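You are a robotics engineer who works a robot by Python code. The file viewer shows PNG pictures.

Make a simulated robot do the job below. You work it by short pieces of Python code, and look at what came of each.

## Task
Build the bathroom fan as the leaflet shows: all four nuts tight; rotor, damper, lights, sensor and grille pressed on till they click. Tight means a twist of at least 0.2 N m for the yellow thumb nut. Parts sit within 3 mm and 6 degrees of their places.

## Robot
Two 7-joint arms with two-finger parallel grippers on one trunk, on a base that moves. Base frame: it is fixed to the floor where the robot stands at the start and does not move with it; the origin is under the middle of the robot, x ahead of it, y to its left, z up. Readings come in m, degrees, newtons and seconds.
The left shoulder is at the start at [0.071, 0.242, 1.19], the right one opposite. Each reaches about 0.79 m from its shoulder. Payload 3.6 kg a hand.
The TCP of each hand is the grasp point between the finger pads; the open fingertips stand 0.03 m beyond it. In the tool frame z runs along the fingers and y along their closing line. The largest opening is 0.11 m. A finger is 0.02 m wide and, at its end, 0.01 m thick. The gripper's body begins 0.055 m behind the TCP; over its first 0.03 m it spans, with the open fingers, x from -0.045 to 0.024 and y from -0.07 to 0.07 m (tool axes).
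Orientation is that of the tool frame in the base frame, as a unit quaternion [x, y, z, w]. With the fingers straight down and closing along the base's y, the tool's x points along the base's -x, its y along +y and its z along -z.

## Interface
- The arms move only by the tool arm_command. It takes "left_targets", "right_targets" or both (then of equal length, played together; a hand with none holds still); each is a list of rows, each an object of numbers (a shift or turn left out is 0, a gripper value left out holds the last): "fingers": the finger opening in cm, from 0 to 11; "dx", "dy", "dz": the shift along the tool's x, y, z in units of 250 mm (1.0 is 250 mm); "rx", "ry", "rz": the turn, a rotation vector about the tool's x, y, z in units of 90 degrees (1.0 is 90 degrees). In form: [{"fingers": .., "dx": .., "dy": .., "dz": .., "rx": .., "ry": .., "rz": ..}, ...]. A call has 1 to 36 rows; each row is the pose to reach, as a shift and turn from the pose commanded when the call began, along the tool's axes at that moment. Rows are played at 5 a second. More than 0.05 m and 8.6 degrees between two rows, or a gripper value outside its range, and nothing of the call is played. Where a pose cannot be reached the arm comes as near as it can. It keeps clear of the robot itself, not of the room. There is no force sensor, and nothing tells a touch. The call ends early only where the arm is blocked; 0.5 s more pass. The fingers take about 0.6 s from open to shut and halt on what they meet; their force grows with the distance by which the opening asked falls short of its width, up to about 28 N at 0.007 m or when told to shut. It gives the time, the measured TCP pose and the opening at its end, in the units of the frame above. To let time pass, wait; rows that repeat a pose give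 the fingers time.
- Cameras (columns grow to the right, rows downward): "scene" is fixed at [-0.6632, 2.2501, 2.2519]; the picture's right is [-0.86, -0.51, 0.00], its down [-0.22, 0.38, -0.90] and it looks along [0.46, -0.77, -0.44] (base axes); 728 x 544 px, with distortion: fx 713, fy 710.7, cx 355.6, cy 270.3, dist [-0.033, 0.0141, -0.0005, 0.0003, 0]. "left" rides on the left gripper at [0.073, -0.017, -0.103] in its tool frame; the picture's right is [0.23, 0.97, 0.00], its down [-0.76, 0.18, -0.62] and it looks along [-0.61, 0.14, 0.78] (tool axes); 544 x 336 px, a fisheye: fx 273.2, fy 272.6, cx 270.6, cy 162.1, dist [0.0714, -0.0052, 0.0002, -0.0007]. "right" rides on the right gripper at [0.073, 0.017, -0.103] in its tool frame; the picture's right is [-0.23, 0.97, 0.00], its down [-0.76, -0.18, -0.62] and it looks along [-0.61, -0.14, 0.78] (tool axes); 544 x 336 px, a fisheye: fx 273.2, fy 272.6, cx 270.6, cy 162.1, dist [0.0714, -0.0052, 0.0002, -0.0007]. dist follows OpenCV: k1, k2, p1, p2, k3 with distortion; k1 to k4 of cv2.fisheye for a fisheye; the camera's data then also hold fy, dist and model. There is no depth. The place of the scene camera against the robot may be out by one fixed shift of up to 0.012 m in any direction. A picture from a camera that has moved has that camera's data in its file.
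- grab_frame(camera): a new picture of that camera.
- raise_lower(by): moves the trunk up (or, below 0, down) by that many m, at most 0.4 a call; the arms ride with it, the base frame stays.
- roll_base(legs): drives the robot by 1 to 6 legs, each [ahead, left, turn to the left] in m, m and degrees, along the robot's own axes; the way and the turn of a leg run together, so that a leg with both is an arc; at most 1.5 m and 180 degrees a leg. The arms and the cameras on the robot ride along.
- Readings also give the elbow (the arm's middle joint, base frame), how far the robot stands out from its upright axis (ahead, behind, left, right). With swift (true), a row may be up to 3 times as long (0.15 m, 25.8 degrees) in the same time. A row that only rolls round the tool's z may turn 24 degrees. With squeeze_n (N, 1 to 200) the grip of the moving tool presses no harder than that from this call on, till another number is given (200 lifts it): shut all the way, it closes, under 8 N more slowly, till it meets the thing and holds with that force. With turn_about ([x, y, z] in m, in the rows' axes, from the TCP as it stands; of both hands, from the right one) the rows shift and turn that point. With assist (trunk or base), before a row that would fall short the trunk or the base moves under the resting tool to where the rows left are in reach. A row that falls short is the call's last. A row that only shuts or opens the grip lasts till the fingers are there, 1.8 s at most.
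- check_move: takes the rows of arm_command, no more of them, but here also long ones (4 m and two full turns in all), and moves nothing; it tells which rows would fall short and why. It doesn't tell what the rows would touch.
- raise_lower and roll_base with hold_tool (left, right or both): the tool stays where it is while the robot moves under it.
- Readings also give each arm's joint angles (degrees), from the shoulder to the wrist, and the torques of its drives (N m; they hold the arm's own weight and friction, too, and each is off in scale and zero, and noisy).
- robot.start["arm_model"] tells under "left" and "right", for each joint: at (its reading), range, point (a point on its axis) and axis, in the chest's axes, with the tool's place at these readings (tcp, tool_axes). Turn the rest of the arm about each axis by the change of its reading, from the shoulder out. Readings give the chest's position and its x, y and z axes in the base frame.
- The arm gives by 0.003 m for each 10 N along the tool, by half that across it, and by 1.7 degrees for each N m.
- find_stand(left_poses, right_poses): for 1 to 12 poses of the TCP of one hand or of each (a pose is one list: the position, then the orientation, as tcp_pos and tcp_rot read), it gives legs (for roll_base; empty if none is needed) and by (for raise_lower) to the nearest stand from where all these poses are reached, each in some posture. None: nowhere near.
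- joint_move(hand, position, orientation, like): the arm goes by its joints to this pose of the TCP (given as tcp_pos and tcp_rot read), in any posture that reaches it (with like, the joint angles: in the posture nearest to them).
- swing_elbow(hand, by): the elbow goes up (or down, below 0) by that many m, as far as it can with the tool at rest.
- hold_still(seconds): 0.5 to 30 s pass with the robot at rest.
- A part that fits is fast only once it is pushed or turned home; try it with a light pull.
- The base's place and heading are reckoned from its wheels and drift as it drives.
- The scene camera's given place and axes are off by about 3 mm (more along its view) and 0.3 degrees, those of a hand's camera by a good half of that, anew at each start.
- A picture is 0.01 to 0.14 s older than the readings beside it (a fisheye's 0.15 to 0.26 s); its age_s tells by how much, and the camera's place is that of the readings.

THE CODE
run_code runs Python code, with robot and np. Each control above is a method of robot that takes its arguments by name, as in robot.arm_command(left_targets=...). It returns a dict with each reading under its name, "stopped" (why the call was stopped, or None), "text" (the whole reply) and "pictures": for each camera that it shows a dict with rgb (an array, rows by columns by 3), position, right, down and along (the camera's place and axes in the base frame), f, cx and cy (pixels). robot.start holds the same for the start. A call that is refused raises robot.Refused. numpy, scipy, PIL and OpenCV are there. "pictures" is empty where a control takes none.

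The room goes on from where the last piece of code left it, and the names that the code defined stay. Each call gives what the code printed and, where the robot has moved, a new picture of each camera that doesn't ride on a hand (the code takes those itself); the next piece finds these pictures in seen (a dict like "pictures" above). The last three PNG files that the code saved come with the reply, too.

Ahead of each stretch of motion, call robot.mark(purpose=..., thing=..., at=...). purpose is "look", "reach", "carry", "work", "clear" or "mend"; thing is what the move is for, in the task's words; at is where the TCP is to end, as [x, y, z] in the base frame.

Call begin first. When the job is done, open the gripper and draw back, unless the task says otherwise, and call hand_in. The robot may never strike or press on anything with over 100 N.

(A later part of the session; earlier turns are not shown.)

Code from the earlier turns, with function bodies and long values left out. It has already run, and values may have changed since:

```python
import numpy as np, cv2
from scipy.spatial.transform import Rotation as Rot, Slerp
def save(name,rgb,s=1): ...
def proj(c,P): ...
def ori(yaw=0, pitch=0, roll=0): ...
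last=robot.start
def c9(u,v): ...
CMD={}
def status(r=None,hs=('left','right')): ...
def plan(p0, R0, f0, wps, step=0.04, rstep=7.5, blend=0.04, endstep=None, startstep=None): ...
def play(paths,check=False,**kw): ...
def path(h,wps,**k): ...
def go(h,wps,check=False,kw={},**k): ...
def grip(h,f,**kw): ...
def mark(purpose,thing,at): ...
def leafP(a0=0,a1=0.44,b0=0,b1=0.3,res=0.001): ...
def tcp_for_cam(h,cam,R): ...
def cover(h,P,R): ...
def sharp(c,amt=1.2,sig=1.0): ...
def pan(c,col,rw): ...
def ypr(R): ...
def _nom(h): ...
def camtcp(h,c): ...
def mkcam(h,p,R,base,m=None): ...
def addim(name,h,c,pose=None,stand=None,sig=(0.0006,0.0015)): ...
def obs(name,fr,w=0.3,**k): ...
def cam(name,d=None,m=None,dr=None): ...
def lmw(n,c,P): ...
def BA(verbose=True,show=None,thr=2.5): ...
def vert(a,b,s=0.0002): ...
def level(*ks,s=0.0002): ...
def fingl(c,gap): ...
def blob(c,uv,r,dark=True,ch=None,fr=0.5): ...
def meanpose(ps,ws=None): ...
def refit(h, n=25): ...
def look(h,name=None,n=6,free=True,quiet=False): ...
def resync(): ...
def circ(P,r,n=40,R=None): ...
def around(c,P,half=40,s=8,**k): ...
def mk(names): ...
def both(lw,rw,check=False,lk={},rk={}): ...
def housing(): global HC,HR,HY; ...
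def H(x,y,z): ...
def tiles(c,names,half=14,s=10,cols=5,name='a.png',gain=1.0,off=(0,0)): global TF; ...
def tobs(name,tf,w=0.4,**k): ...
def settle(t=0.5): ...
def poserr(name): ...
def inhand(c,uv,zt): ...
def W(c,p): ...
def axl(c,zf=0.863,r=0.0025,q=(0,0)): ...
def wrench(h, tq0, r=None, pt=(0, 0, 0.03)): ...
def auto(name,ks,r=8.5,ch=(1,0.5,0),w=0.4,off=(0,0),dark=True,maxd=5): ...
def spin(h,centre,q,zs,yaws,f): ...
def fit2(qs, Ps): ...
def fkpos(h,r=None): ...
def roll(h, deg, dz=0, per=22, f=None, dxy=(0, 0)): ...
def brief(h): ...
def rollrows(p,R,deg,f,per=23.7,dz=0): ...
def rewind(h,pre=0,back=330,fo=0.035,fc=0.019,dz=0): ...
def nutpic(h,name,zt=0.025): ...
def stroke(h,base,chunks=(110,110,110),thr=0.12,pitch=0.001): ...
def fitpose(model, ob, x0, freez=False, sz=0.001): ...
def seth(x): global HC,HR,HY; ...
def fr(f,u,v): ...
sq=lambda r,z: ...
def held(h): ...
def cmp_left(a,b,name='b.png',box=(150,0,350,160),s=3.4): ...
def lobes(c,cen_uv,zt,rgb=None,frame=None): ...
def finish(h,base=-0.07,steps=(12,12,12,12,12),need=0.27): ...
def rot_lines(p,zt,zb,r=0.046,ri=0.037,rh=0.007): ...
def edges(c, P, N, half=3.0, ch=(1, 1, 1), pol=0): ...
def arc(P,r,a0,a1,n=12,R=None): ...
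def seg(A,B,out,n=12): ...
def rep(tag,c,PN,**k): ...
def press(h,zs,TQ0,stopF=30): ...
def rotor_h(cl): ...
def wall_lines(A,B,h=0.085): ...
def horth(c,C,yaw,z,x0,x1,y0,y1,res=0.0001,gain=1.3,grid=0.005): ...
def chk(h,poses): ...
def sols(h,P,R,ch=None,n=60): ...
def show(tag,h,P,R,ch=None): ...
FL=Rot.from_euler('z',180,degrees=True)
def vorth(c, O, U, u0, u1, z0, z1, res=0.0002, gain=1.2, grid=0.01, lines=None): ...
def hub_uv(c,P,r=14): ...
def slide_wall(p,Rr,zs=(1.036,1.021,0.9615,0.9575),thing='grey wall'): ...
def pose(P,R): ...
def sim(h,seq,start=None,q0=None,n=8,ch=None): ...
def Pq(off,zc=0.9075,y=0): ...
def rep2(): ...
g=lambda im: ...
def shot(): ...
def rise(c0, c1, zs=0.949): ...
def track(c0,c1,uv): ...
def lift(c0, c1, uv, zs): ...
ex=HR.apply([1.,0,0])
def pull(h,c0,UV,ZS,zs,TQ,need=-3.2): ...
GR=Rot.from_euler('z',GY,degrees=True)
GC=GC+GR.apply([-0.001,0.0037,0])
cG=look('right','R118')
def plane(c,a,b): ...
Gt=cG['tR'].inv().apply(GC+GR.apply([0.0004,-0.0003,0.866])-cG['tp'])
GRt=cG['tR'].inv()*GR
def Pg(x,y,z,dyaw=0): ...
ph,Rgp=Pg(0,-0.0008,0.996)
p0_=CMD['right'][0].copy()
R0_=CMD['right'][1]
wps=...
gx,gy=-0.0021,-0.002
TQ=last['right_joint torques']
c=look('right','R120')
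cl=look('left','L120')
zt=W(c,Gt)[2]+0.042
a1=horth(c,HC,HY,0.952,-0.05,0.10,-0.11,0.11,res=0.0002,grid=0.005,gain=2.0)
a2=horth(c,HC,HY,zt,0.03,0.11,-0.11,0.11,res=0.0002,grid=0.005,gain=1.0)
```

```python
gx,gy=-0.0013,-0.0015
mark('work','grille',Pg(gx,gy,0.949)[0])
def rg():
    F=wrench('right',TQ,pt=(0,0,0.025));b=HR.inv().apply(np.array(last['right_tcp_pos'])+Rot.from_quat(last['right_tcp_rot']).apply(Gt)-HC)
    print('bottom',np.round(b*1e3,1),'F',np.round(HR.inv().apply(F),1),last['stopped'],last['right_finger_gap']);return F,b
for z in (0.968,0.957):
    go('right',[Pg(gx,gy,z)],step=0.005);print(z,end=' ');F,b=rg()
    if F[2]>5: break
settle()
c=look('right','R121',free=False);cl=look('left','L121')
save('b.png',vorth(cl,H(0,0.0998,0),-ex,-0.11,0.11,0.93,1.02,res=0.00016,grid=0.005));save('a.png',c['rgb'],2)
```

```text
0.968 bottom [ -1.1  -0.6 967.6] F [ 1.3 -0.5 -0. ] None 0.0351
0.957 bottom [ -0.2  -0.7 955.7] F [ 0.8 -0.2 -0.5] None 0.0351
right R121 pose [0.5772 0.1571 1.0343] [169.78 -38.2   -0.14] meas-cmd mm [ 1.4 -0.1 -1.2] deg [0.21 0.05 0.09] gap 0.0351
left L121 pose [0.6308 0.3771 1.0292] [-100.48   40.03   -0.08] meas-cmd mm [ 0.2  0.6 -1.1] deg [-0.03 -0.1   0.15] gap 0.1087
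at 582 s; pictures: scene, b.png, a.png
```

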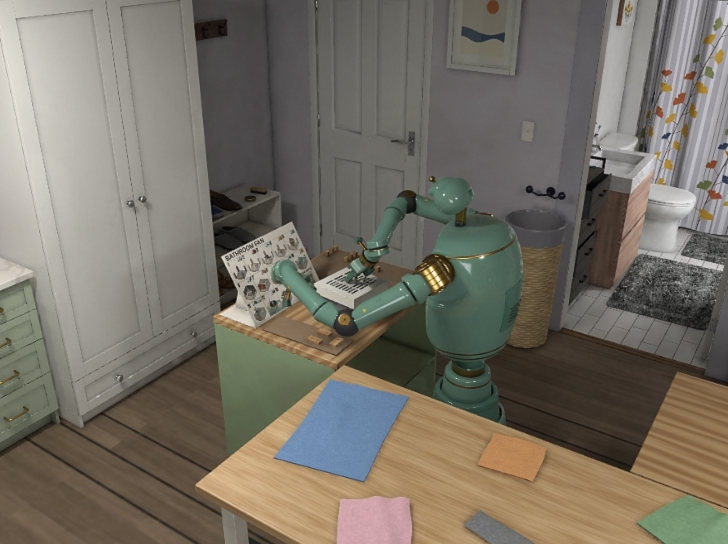

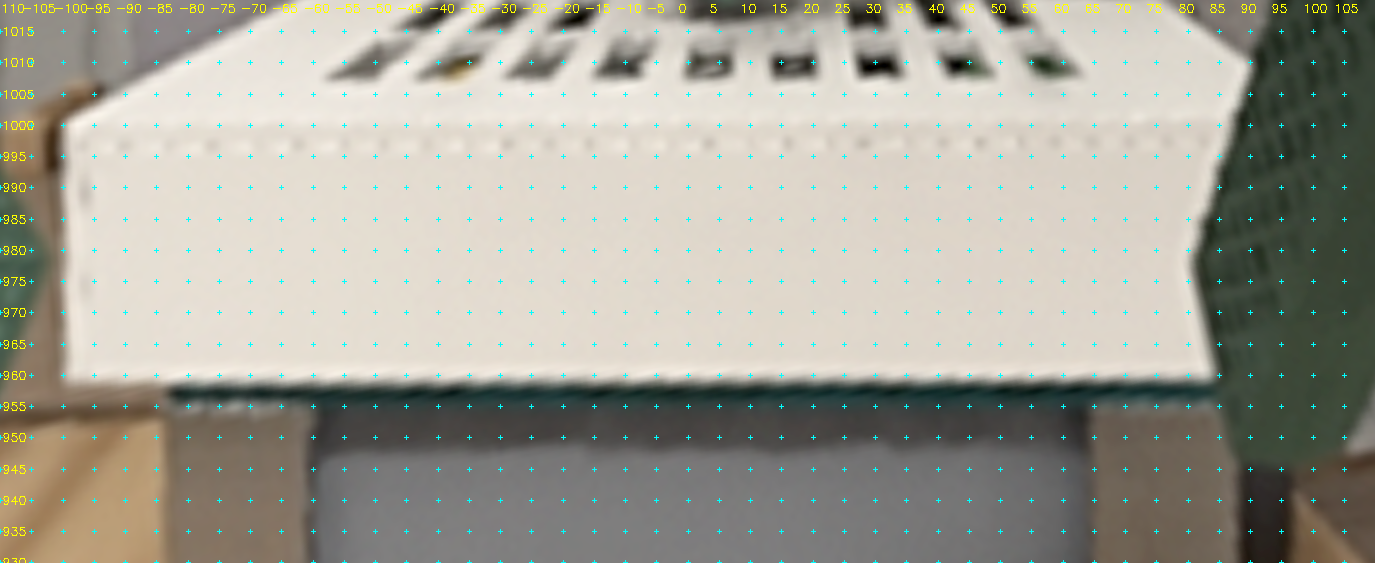

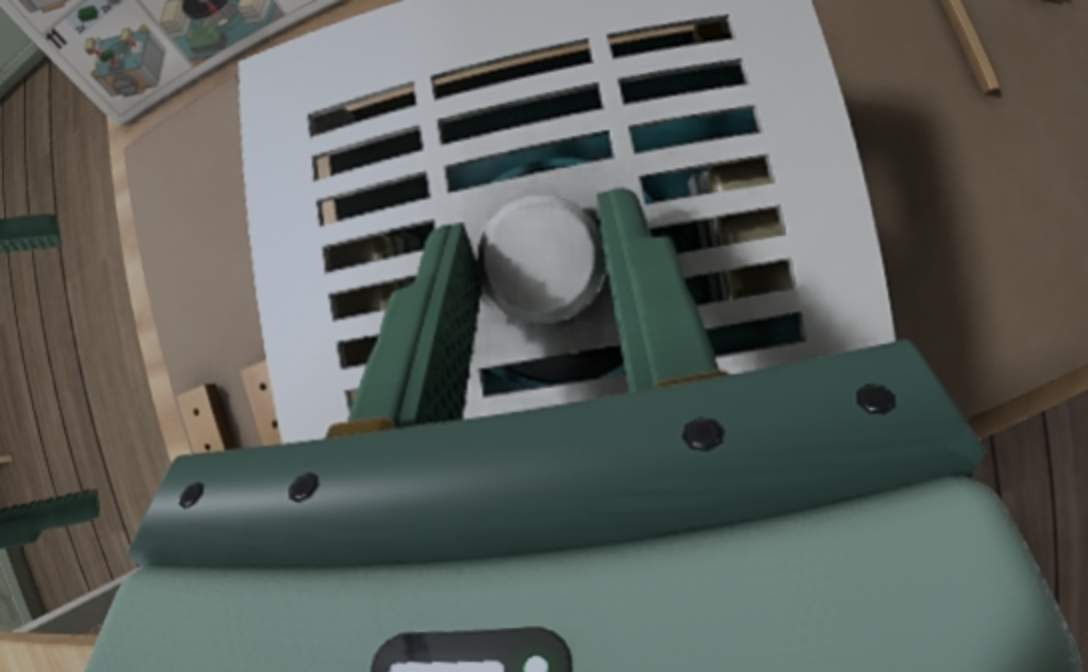

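```python
gx=-0.0017
for z in (0.953,0.950,0.947,0.944,0.941):
    go('right',[Pg(gx,gy,z)],step=0.004);print(z,end=' ');F,b=rg()
    if F[2]>13: break
settle()
c=look('right','R122',free=False);cl=look('left','L122')
save('b.png',vorth(cl,H(0,0.0998,0),-ex,-0.11,0.11,0.93,1.02,res=0.00016,grid=0.005));save('a.png',c['rgb'],2)
```

```text
0.953 bottom [  0.2  -2.1 953.1] F [0.9 0.6 0.7] None 0.0351
0.95 bottom [ -0.2  -1.7 952.6] F [ 0.7 -0.6  5.3] None 0.0351
0.947 bottom [ -0.1  -1.7 952.5] F [ 0.3 -0.3 11.6] None 0.0351
0.944 bottom [  0.2  -1.7 952.5] F [-0.3 -1.1 18.7] None 0.0351
right R122 pose [0.5762 0.1564 1.0304] [169.82 -39.04  -0.12] meas-cmd mm [ 0.9 -0.7  8. ] deg [ 0.07 -0.79  0.15] gap 0.0351
left L122 pose [0.63   0.3772 1.0294] [-100.5    40.03   -0.09] meas-cmd mm [-1.2  0.6 -0.7] deg [-0.01 -0.12  0.1 ] gap 0.1087
at 585 s; pictures: scene, b.png, a.png
```

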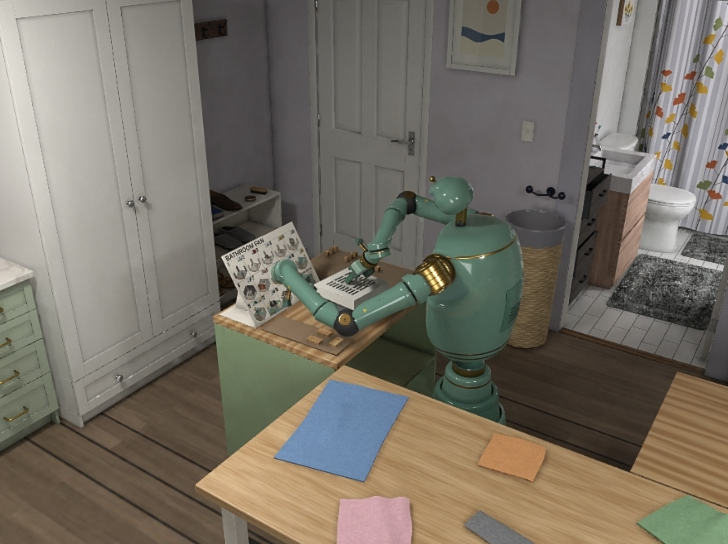

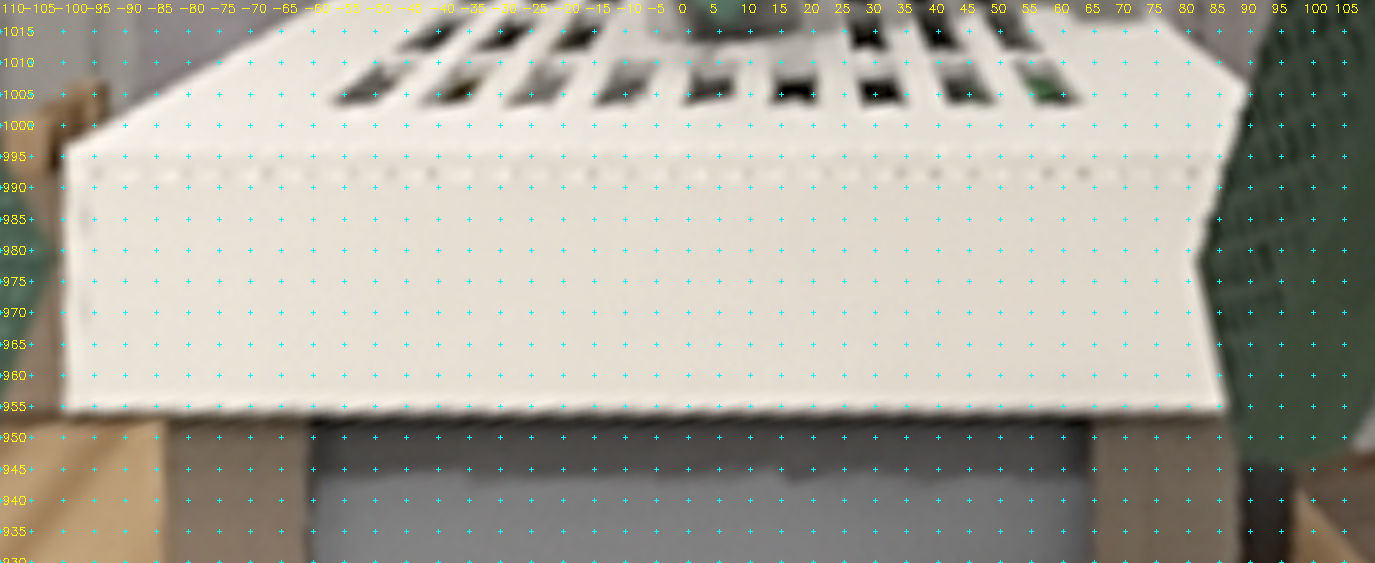

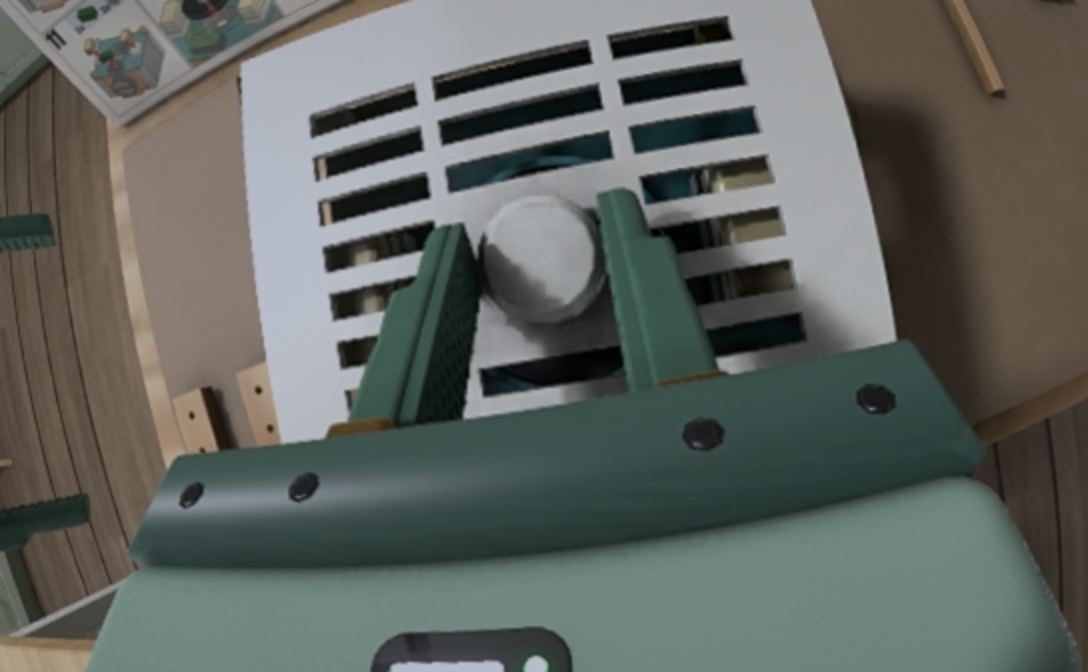

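```python
l0=cl
gp=[proj(l0,H(0.1005,0.0998,0.954)),proj(l0,H(0.1005,0.0998,0.996)),proj(l0,H(0.0,0.068,0.995)),proj(l0,H(-0.047,0.068,0.995)),proj(l0,H(0.088,0.0885,0.862))]
print(np.round(gp,1))
def gl():
    l1=look('left',None,free=False,quiet=True);return np.round(track(l0,l1,gp)-np.array(gp),2).tolist()
okg=None
for z in (0.9525,0.9542,0.9553,0.9564):
    go('right',[Pg(gx,gy,z)],step=0.006);print(z,end=' ');F1,b=rg();settle();F2,b=rg();d=gl();print('   shift px',d)
    if abs(d[0][1]-d[4][1])>0.7 or abs(d[3][1]-d[4][1])>0.7: okg=False;break
    if (F1[2]+F2[2])/2<-2.8: okg=True;break
print(okg)
```

```text
[[353.1 124.7]
 [350.3 163.1]
 [249.6 150.9]
 [205.7 142.9]
 [342.5  55.2]]
0.9525 bottom [ -0.6  -1.6 952.5] F [-0.5 -0.5 -2. ] None 0.0351
bottom [ -0.5  -1.6 952.5] F [-1.4 -0.5 -2.6] None 0.0351
   shift px [[-0.75, -0.06], [-0.72, -0.24], [-0.77, -0.02], [-0.81, -0.26], [-0.66, 0.17]]
0.9542 bottom [ -0.3  -1.8 952.5] F [-0.4  0.5 -5.7] None 0.0351
bottom [ -0.3  -1.8 952.5] F [-0.7  0.6 -6.4] None 0.0351
   shift px [[-1.21, 0.2], [-1.04, -0.03], [-0.94, 0.21], [-1.05, -0.03], [-0.66, 0.29]]
True
at 587 s; pictures: scene
```

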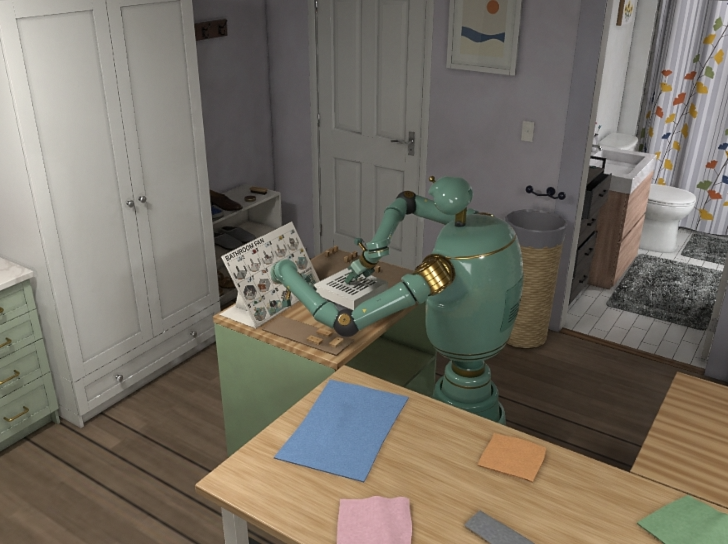

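```python
print('now',gl())
go('right',[Pg(gx,gy,0.9528)],step=0.006);F1,b=rg();settle();F2,b=rg();print(gl())
```

```text
now [[-1.21, 0.2], [-1.04, -0.03], [-0.94, 0.21], [-1.05, -0.03], [-0.7, 0.29]]
bottom [ -0.3  -1.8 952.5] F [-1.5  0.  -3.4] None 0.0351
bottom [ -0.3  -1.8 952.5] F [-0.5  0.6 -3.7] None 0.0351
[[-1.15, 0.32], [-1.09, 0.18], [-0.96, 0.29], [-1.03, 0.11], [-0.74, 0.38]]
at 588 s; pictures: scene
```

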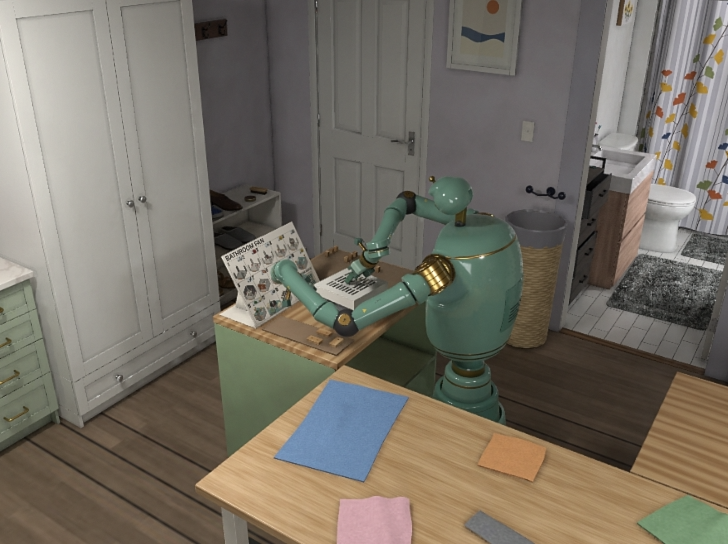

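```python
pc,Rc=CMD['right'];pc=pc.copy()
pend=np.array([0.58,-0.04,1.11])
mark('clear','grille',pend)
grip('right',0.055);settle();rg();print(gl())
rw=[(pc+[-0.015,0,0.05],Rc,0.06),(pend,Rc,0.08)]
lw=[(H(-0.085,0.265,1.05),ori(HY-90,36),0.11)]
chk('right',[w[:2] for w in rw]);chk('left',[w[:2] for w in lw])
both(lw,rw,lk=dict(step=0.015),rk=dict(step=0.03,blend=0.02));settle();status()
c=look('right','R123');cl=look('left','L123')
save('a.png',cl['rgb'][::-1,::-1].copy(),2);save('b.png',c['rgb'],2)
save('c.png',vorth(cl,H(0,0,0),-ex,0.05,0.15,0.85,0.98,res=0.00018,grid=0.005,gain=1.8))
```

```text
bottom [ -0.4  -1.2 954. ] F [0.3 0.  1.9] None 0.0552
[[-0.78, 0.33], [-0.75, 0.3], [-0.88, 0.21], [-0.99, 0.12], [-0.31, 0.5]]
every row is in reach
every row is in reach
t 591.8 stopped: None
left [0.5547 0.4311 1.0491] yaw/pitch/roll [-100.62   35.93    0.14] gap 0.1087 q [50.4, 60.1, -22.4, 95.5, 156.2, -134.7, -19.9] tq [11.35, 6.96, 5.8, 2.63, 0.59, 0.5, 0.07] elbow [0.3098, 0.5933, 1.0952]
right [ 0.5795 -0.04    1.1094] yaw/pitch/roll [169.75 -38.23  -0.21] gap 0.0801 q [123.9, 33.2, -103.9, 127.7, -142.8, 105.4, 72.4] tq [9.42, -0.39, 7.24, -1.11, -0.44, -0.08, -0.08] elbow [0.4385, -0.2984, 1.3122]
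right R123 pose [ 0.5796 -0.0398  1.1094] [169.78 -38.27  -0.28] meas-cmd mm [-0.5  0.3 -0.7] deg [0.12 0.04 0.02] gap 0.0801
left L123 pose [0.5542 0.431  1.0495] [-100.56   35.99    0.09] meas-cmd mm [-0.5 -1.  -0.9] deg [ 0.05  0.13 -0.14] gap 0.1087
at 592 s; pictures: scene, a.png, b.png, c.png
```

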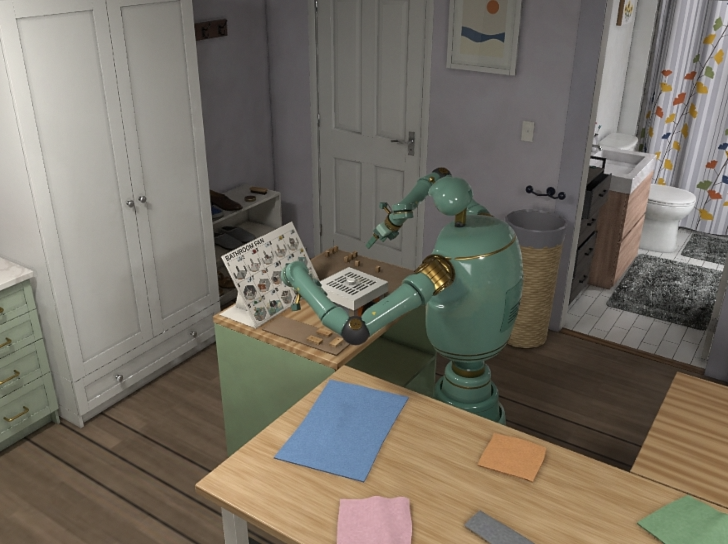

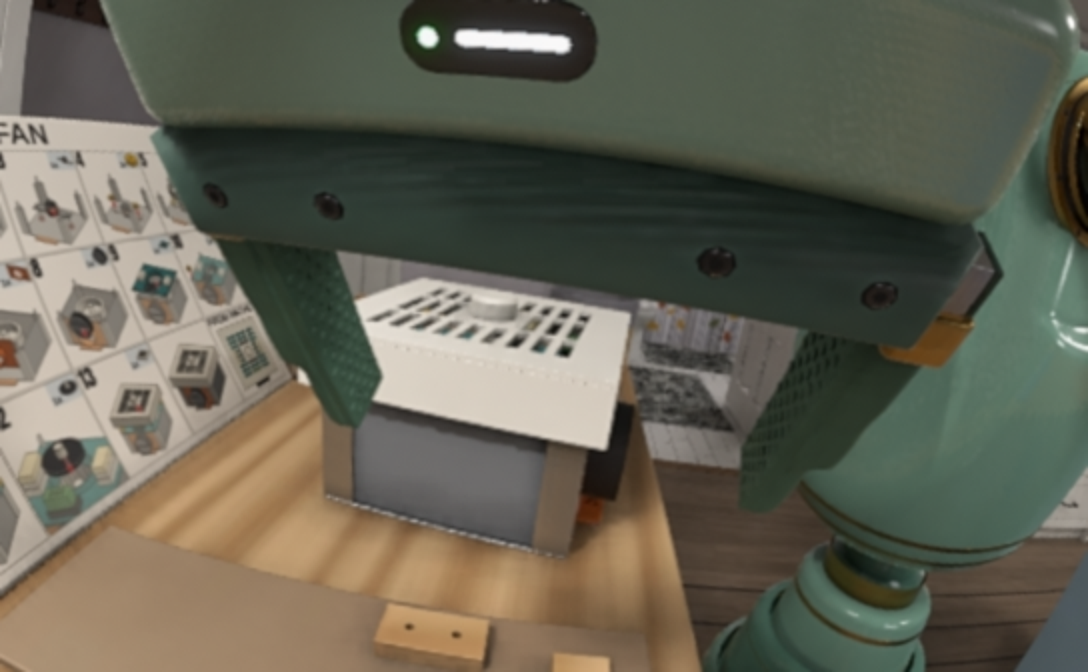

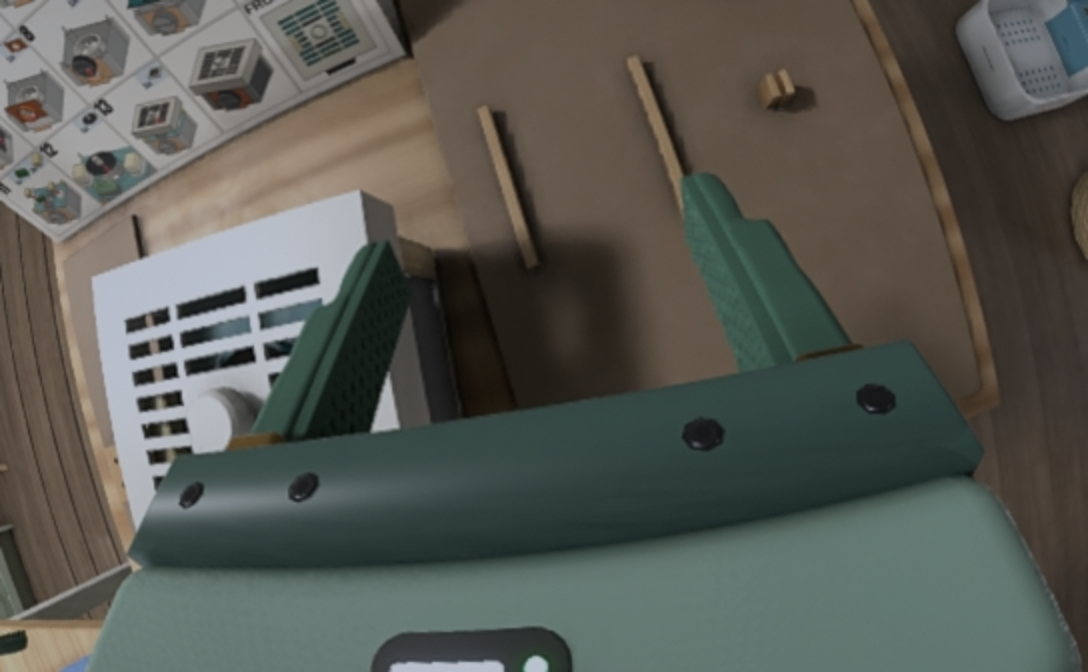

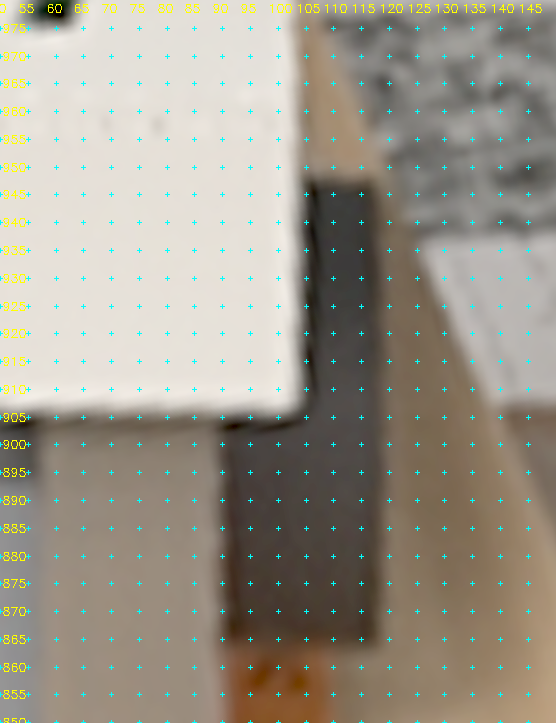

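```python
from PIL import Image
for c in ['scene','left','right']:
    r=robot.grab_frame(camera=c)
    p=r['pictures'][c]
    im=Image.fromarray(np.asarray(p['rgb']).astype('uint8'))
    im=im.resize((im.width*2,im.height*2),Image.LANCZOS)
    im.save(f'final_{c}.png')
print(r['text'][:1500])
```

```text
taken
at 592 s; pictures: final_scene.png, final_left.png, final_right.png
```

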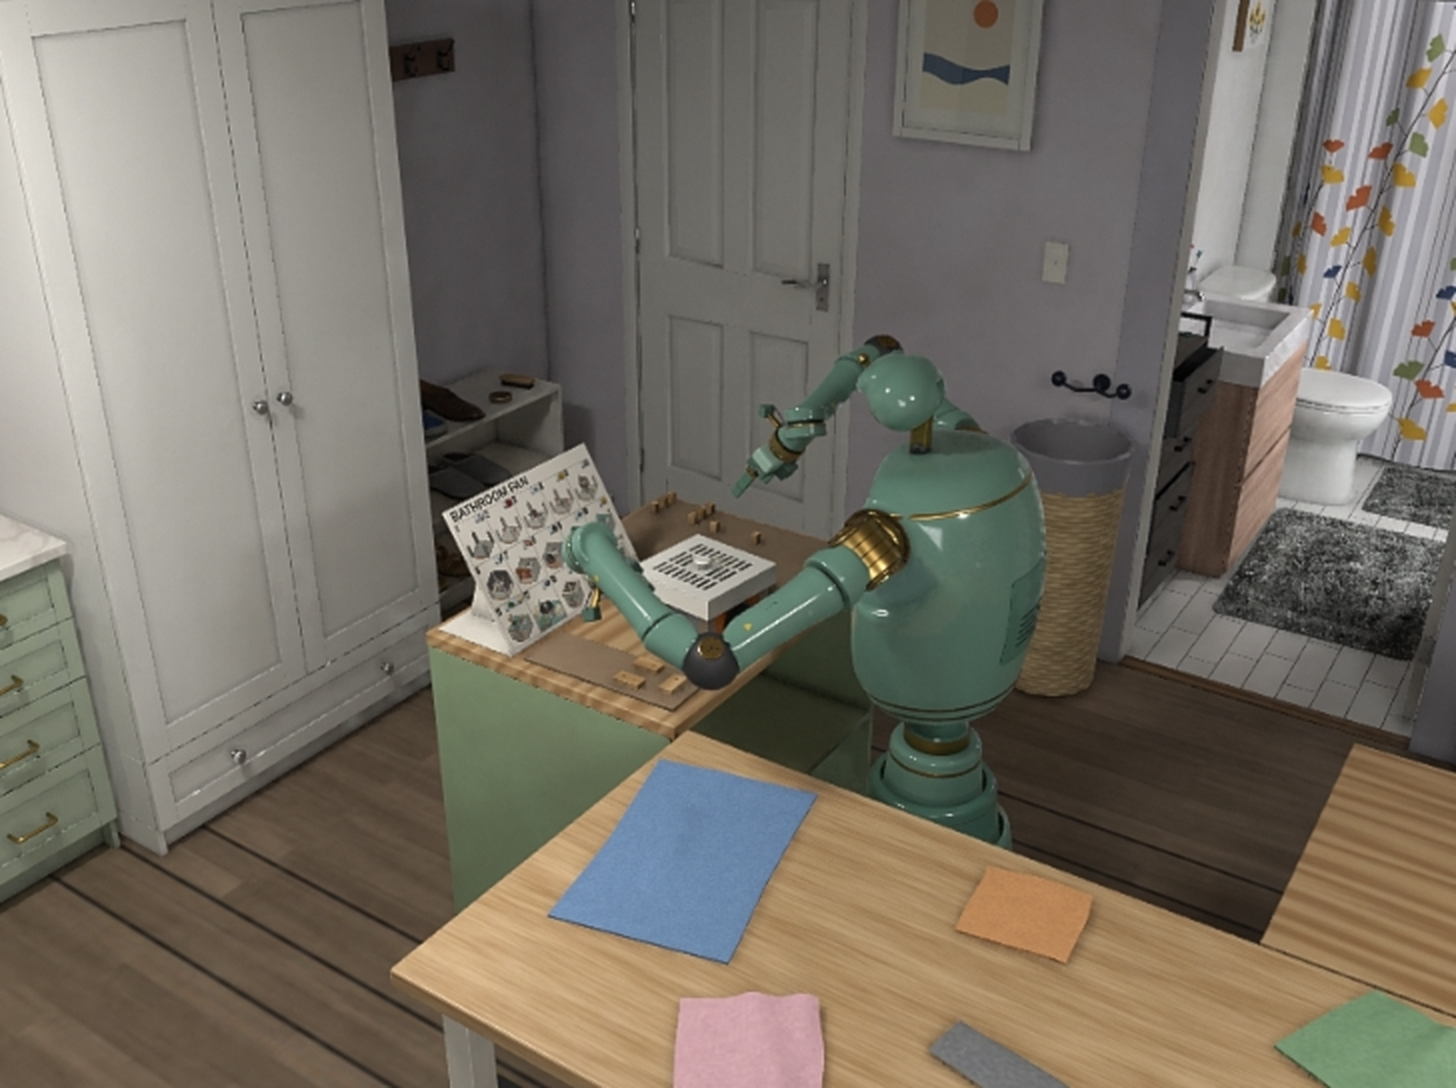

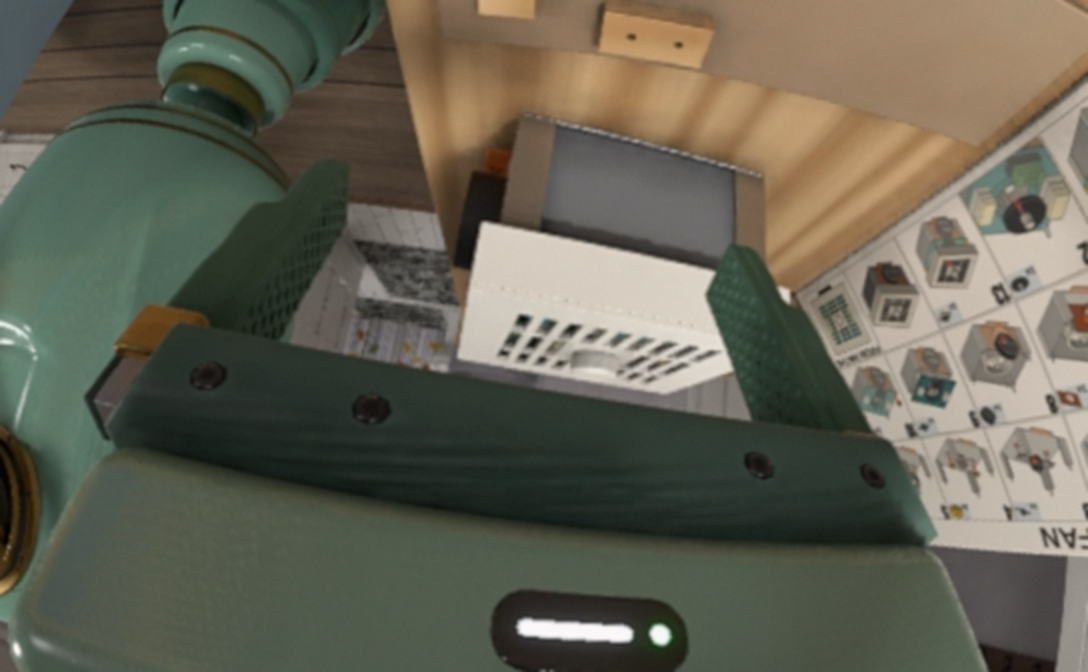

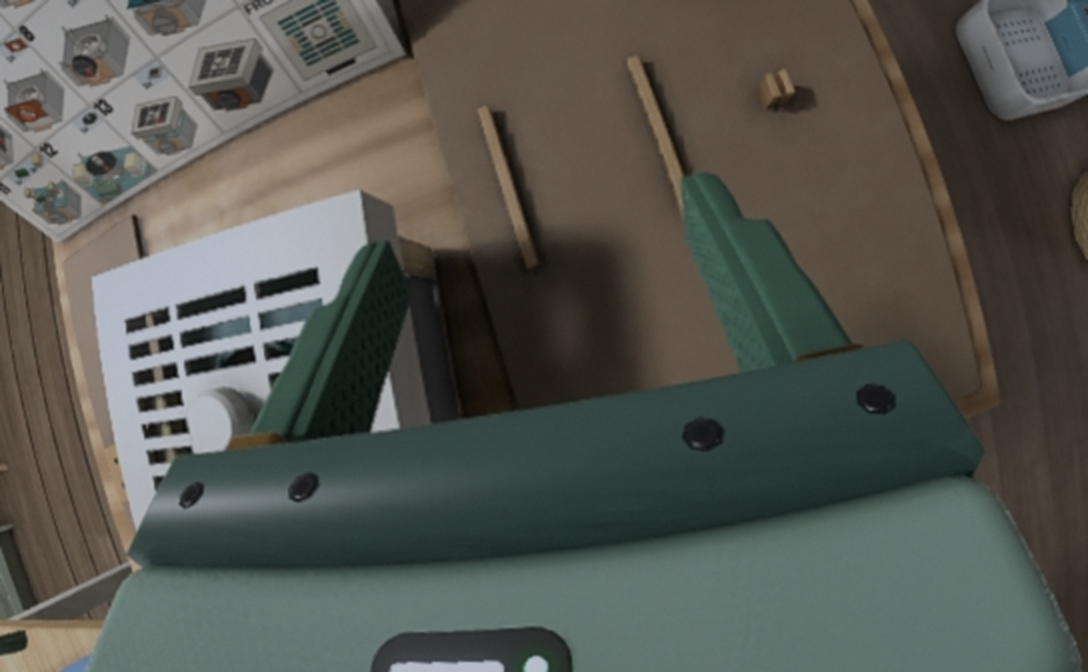

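Request:
hand_in()

```text
Handed in.
```

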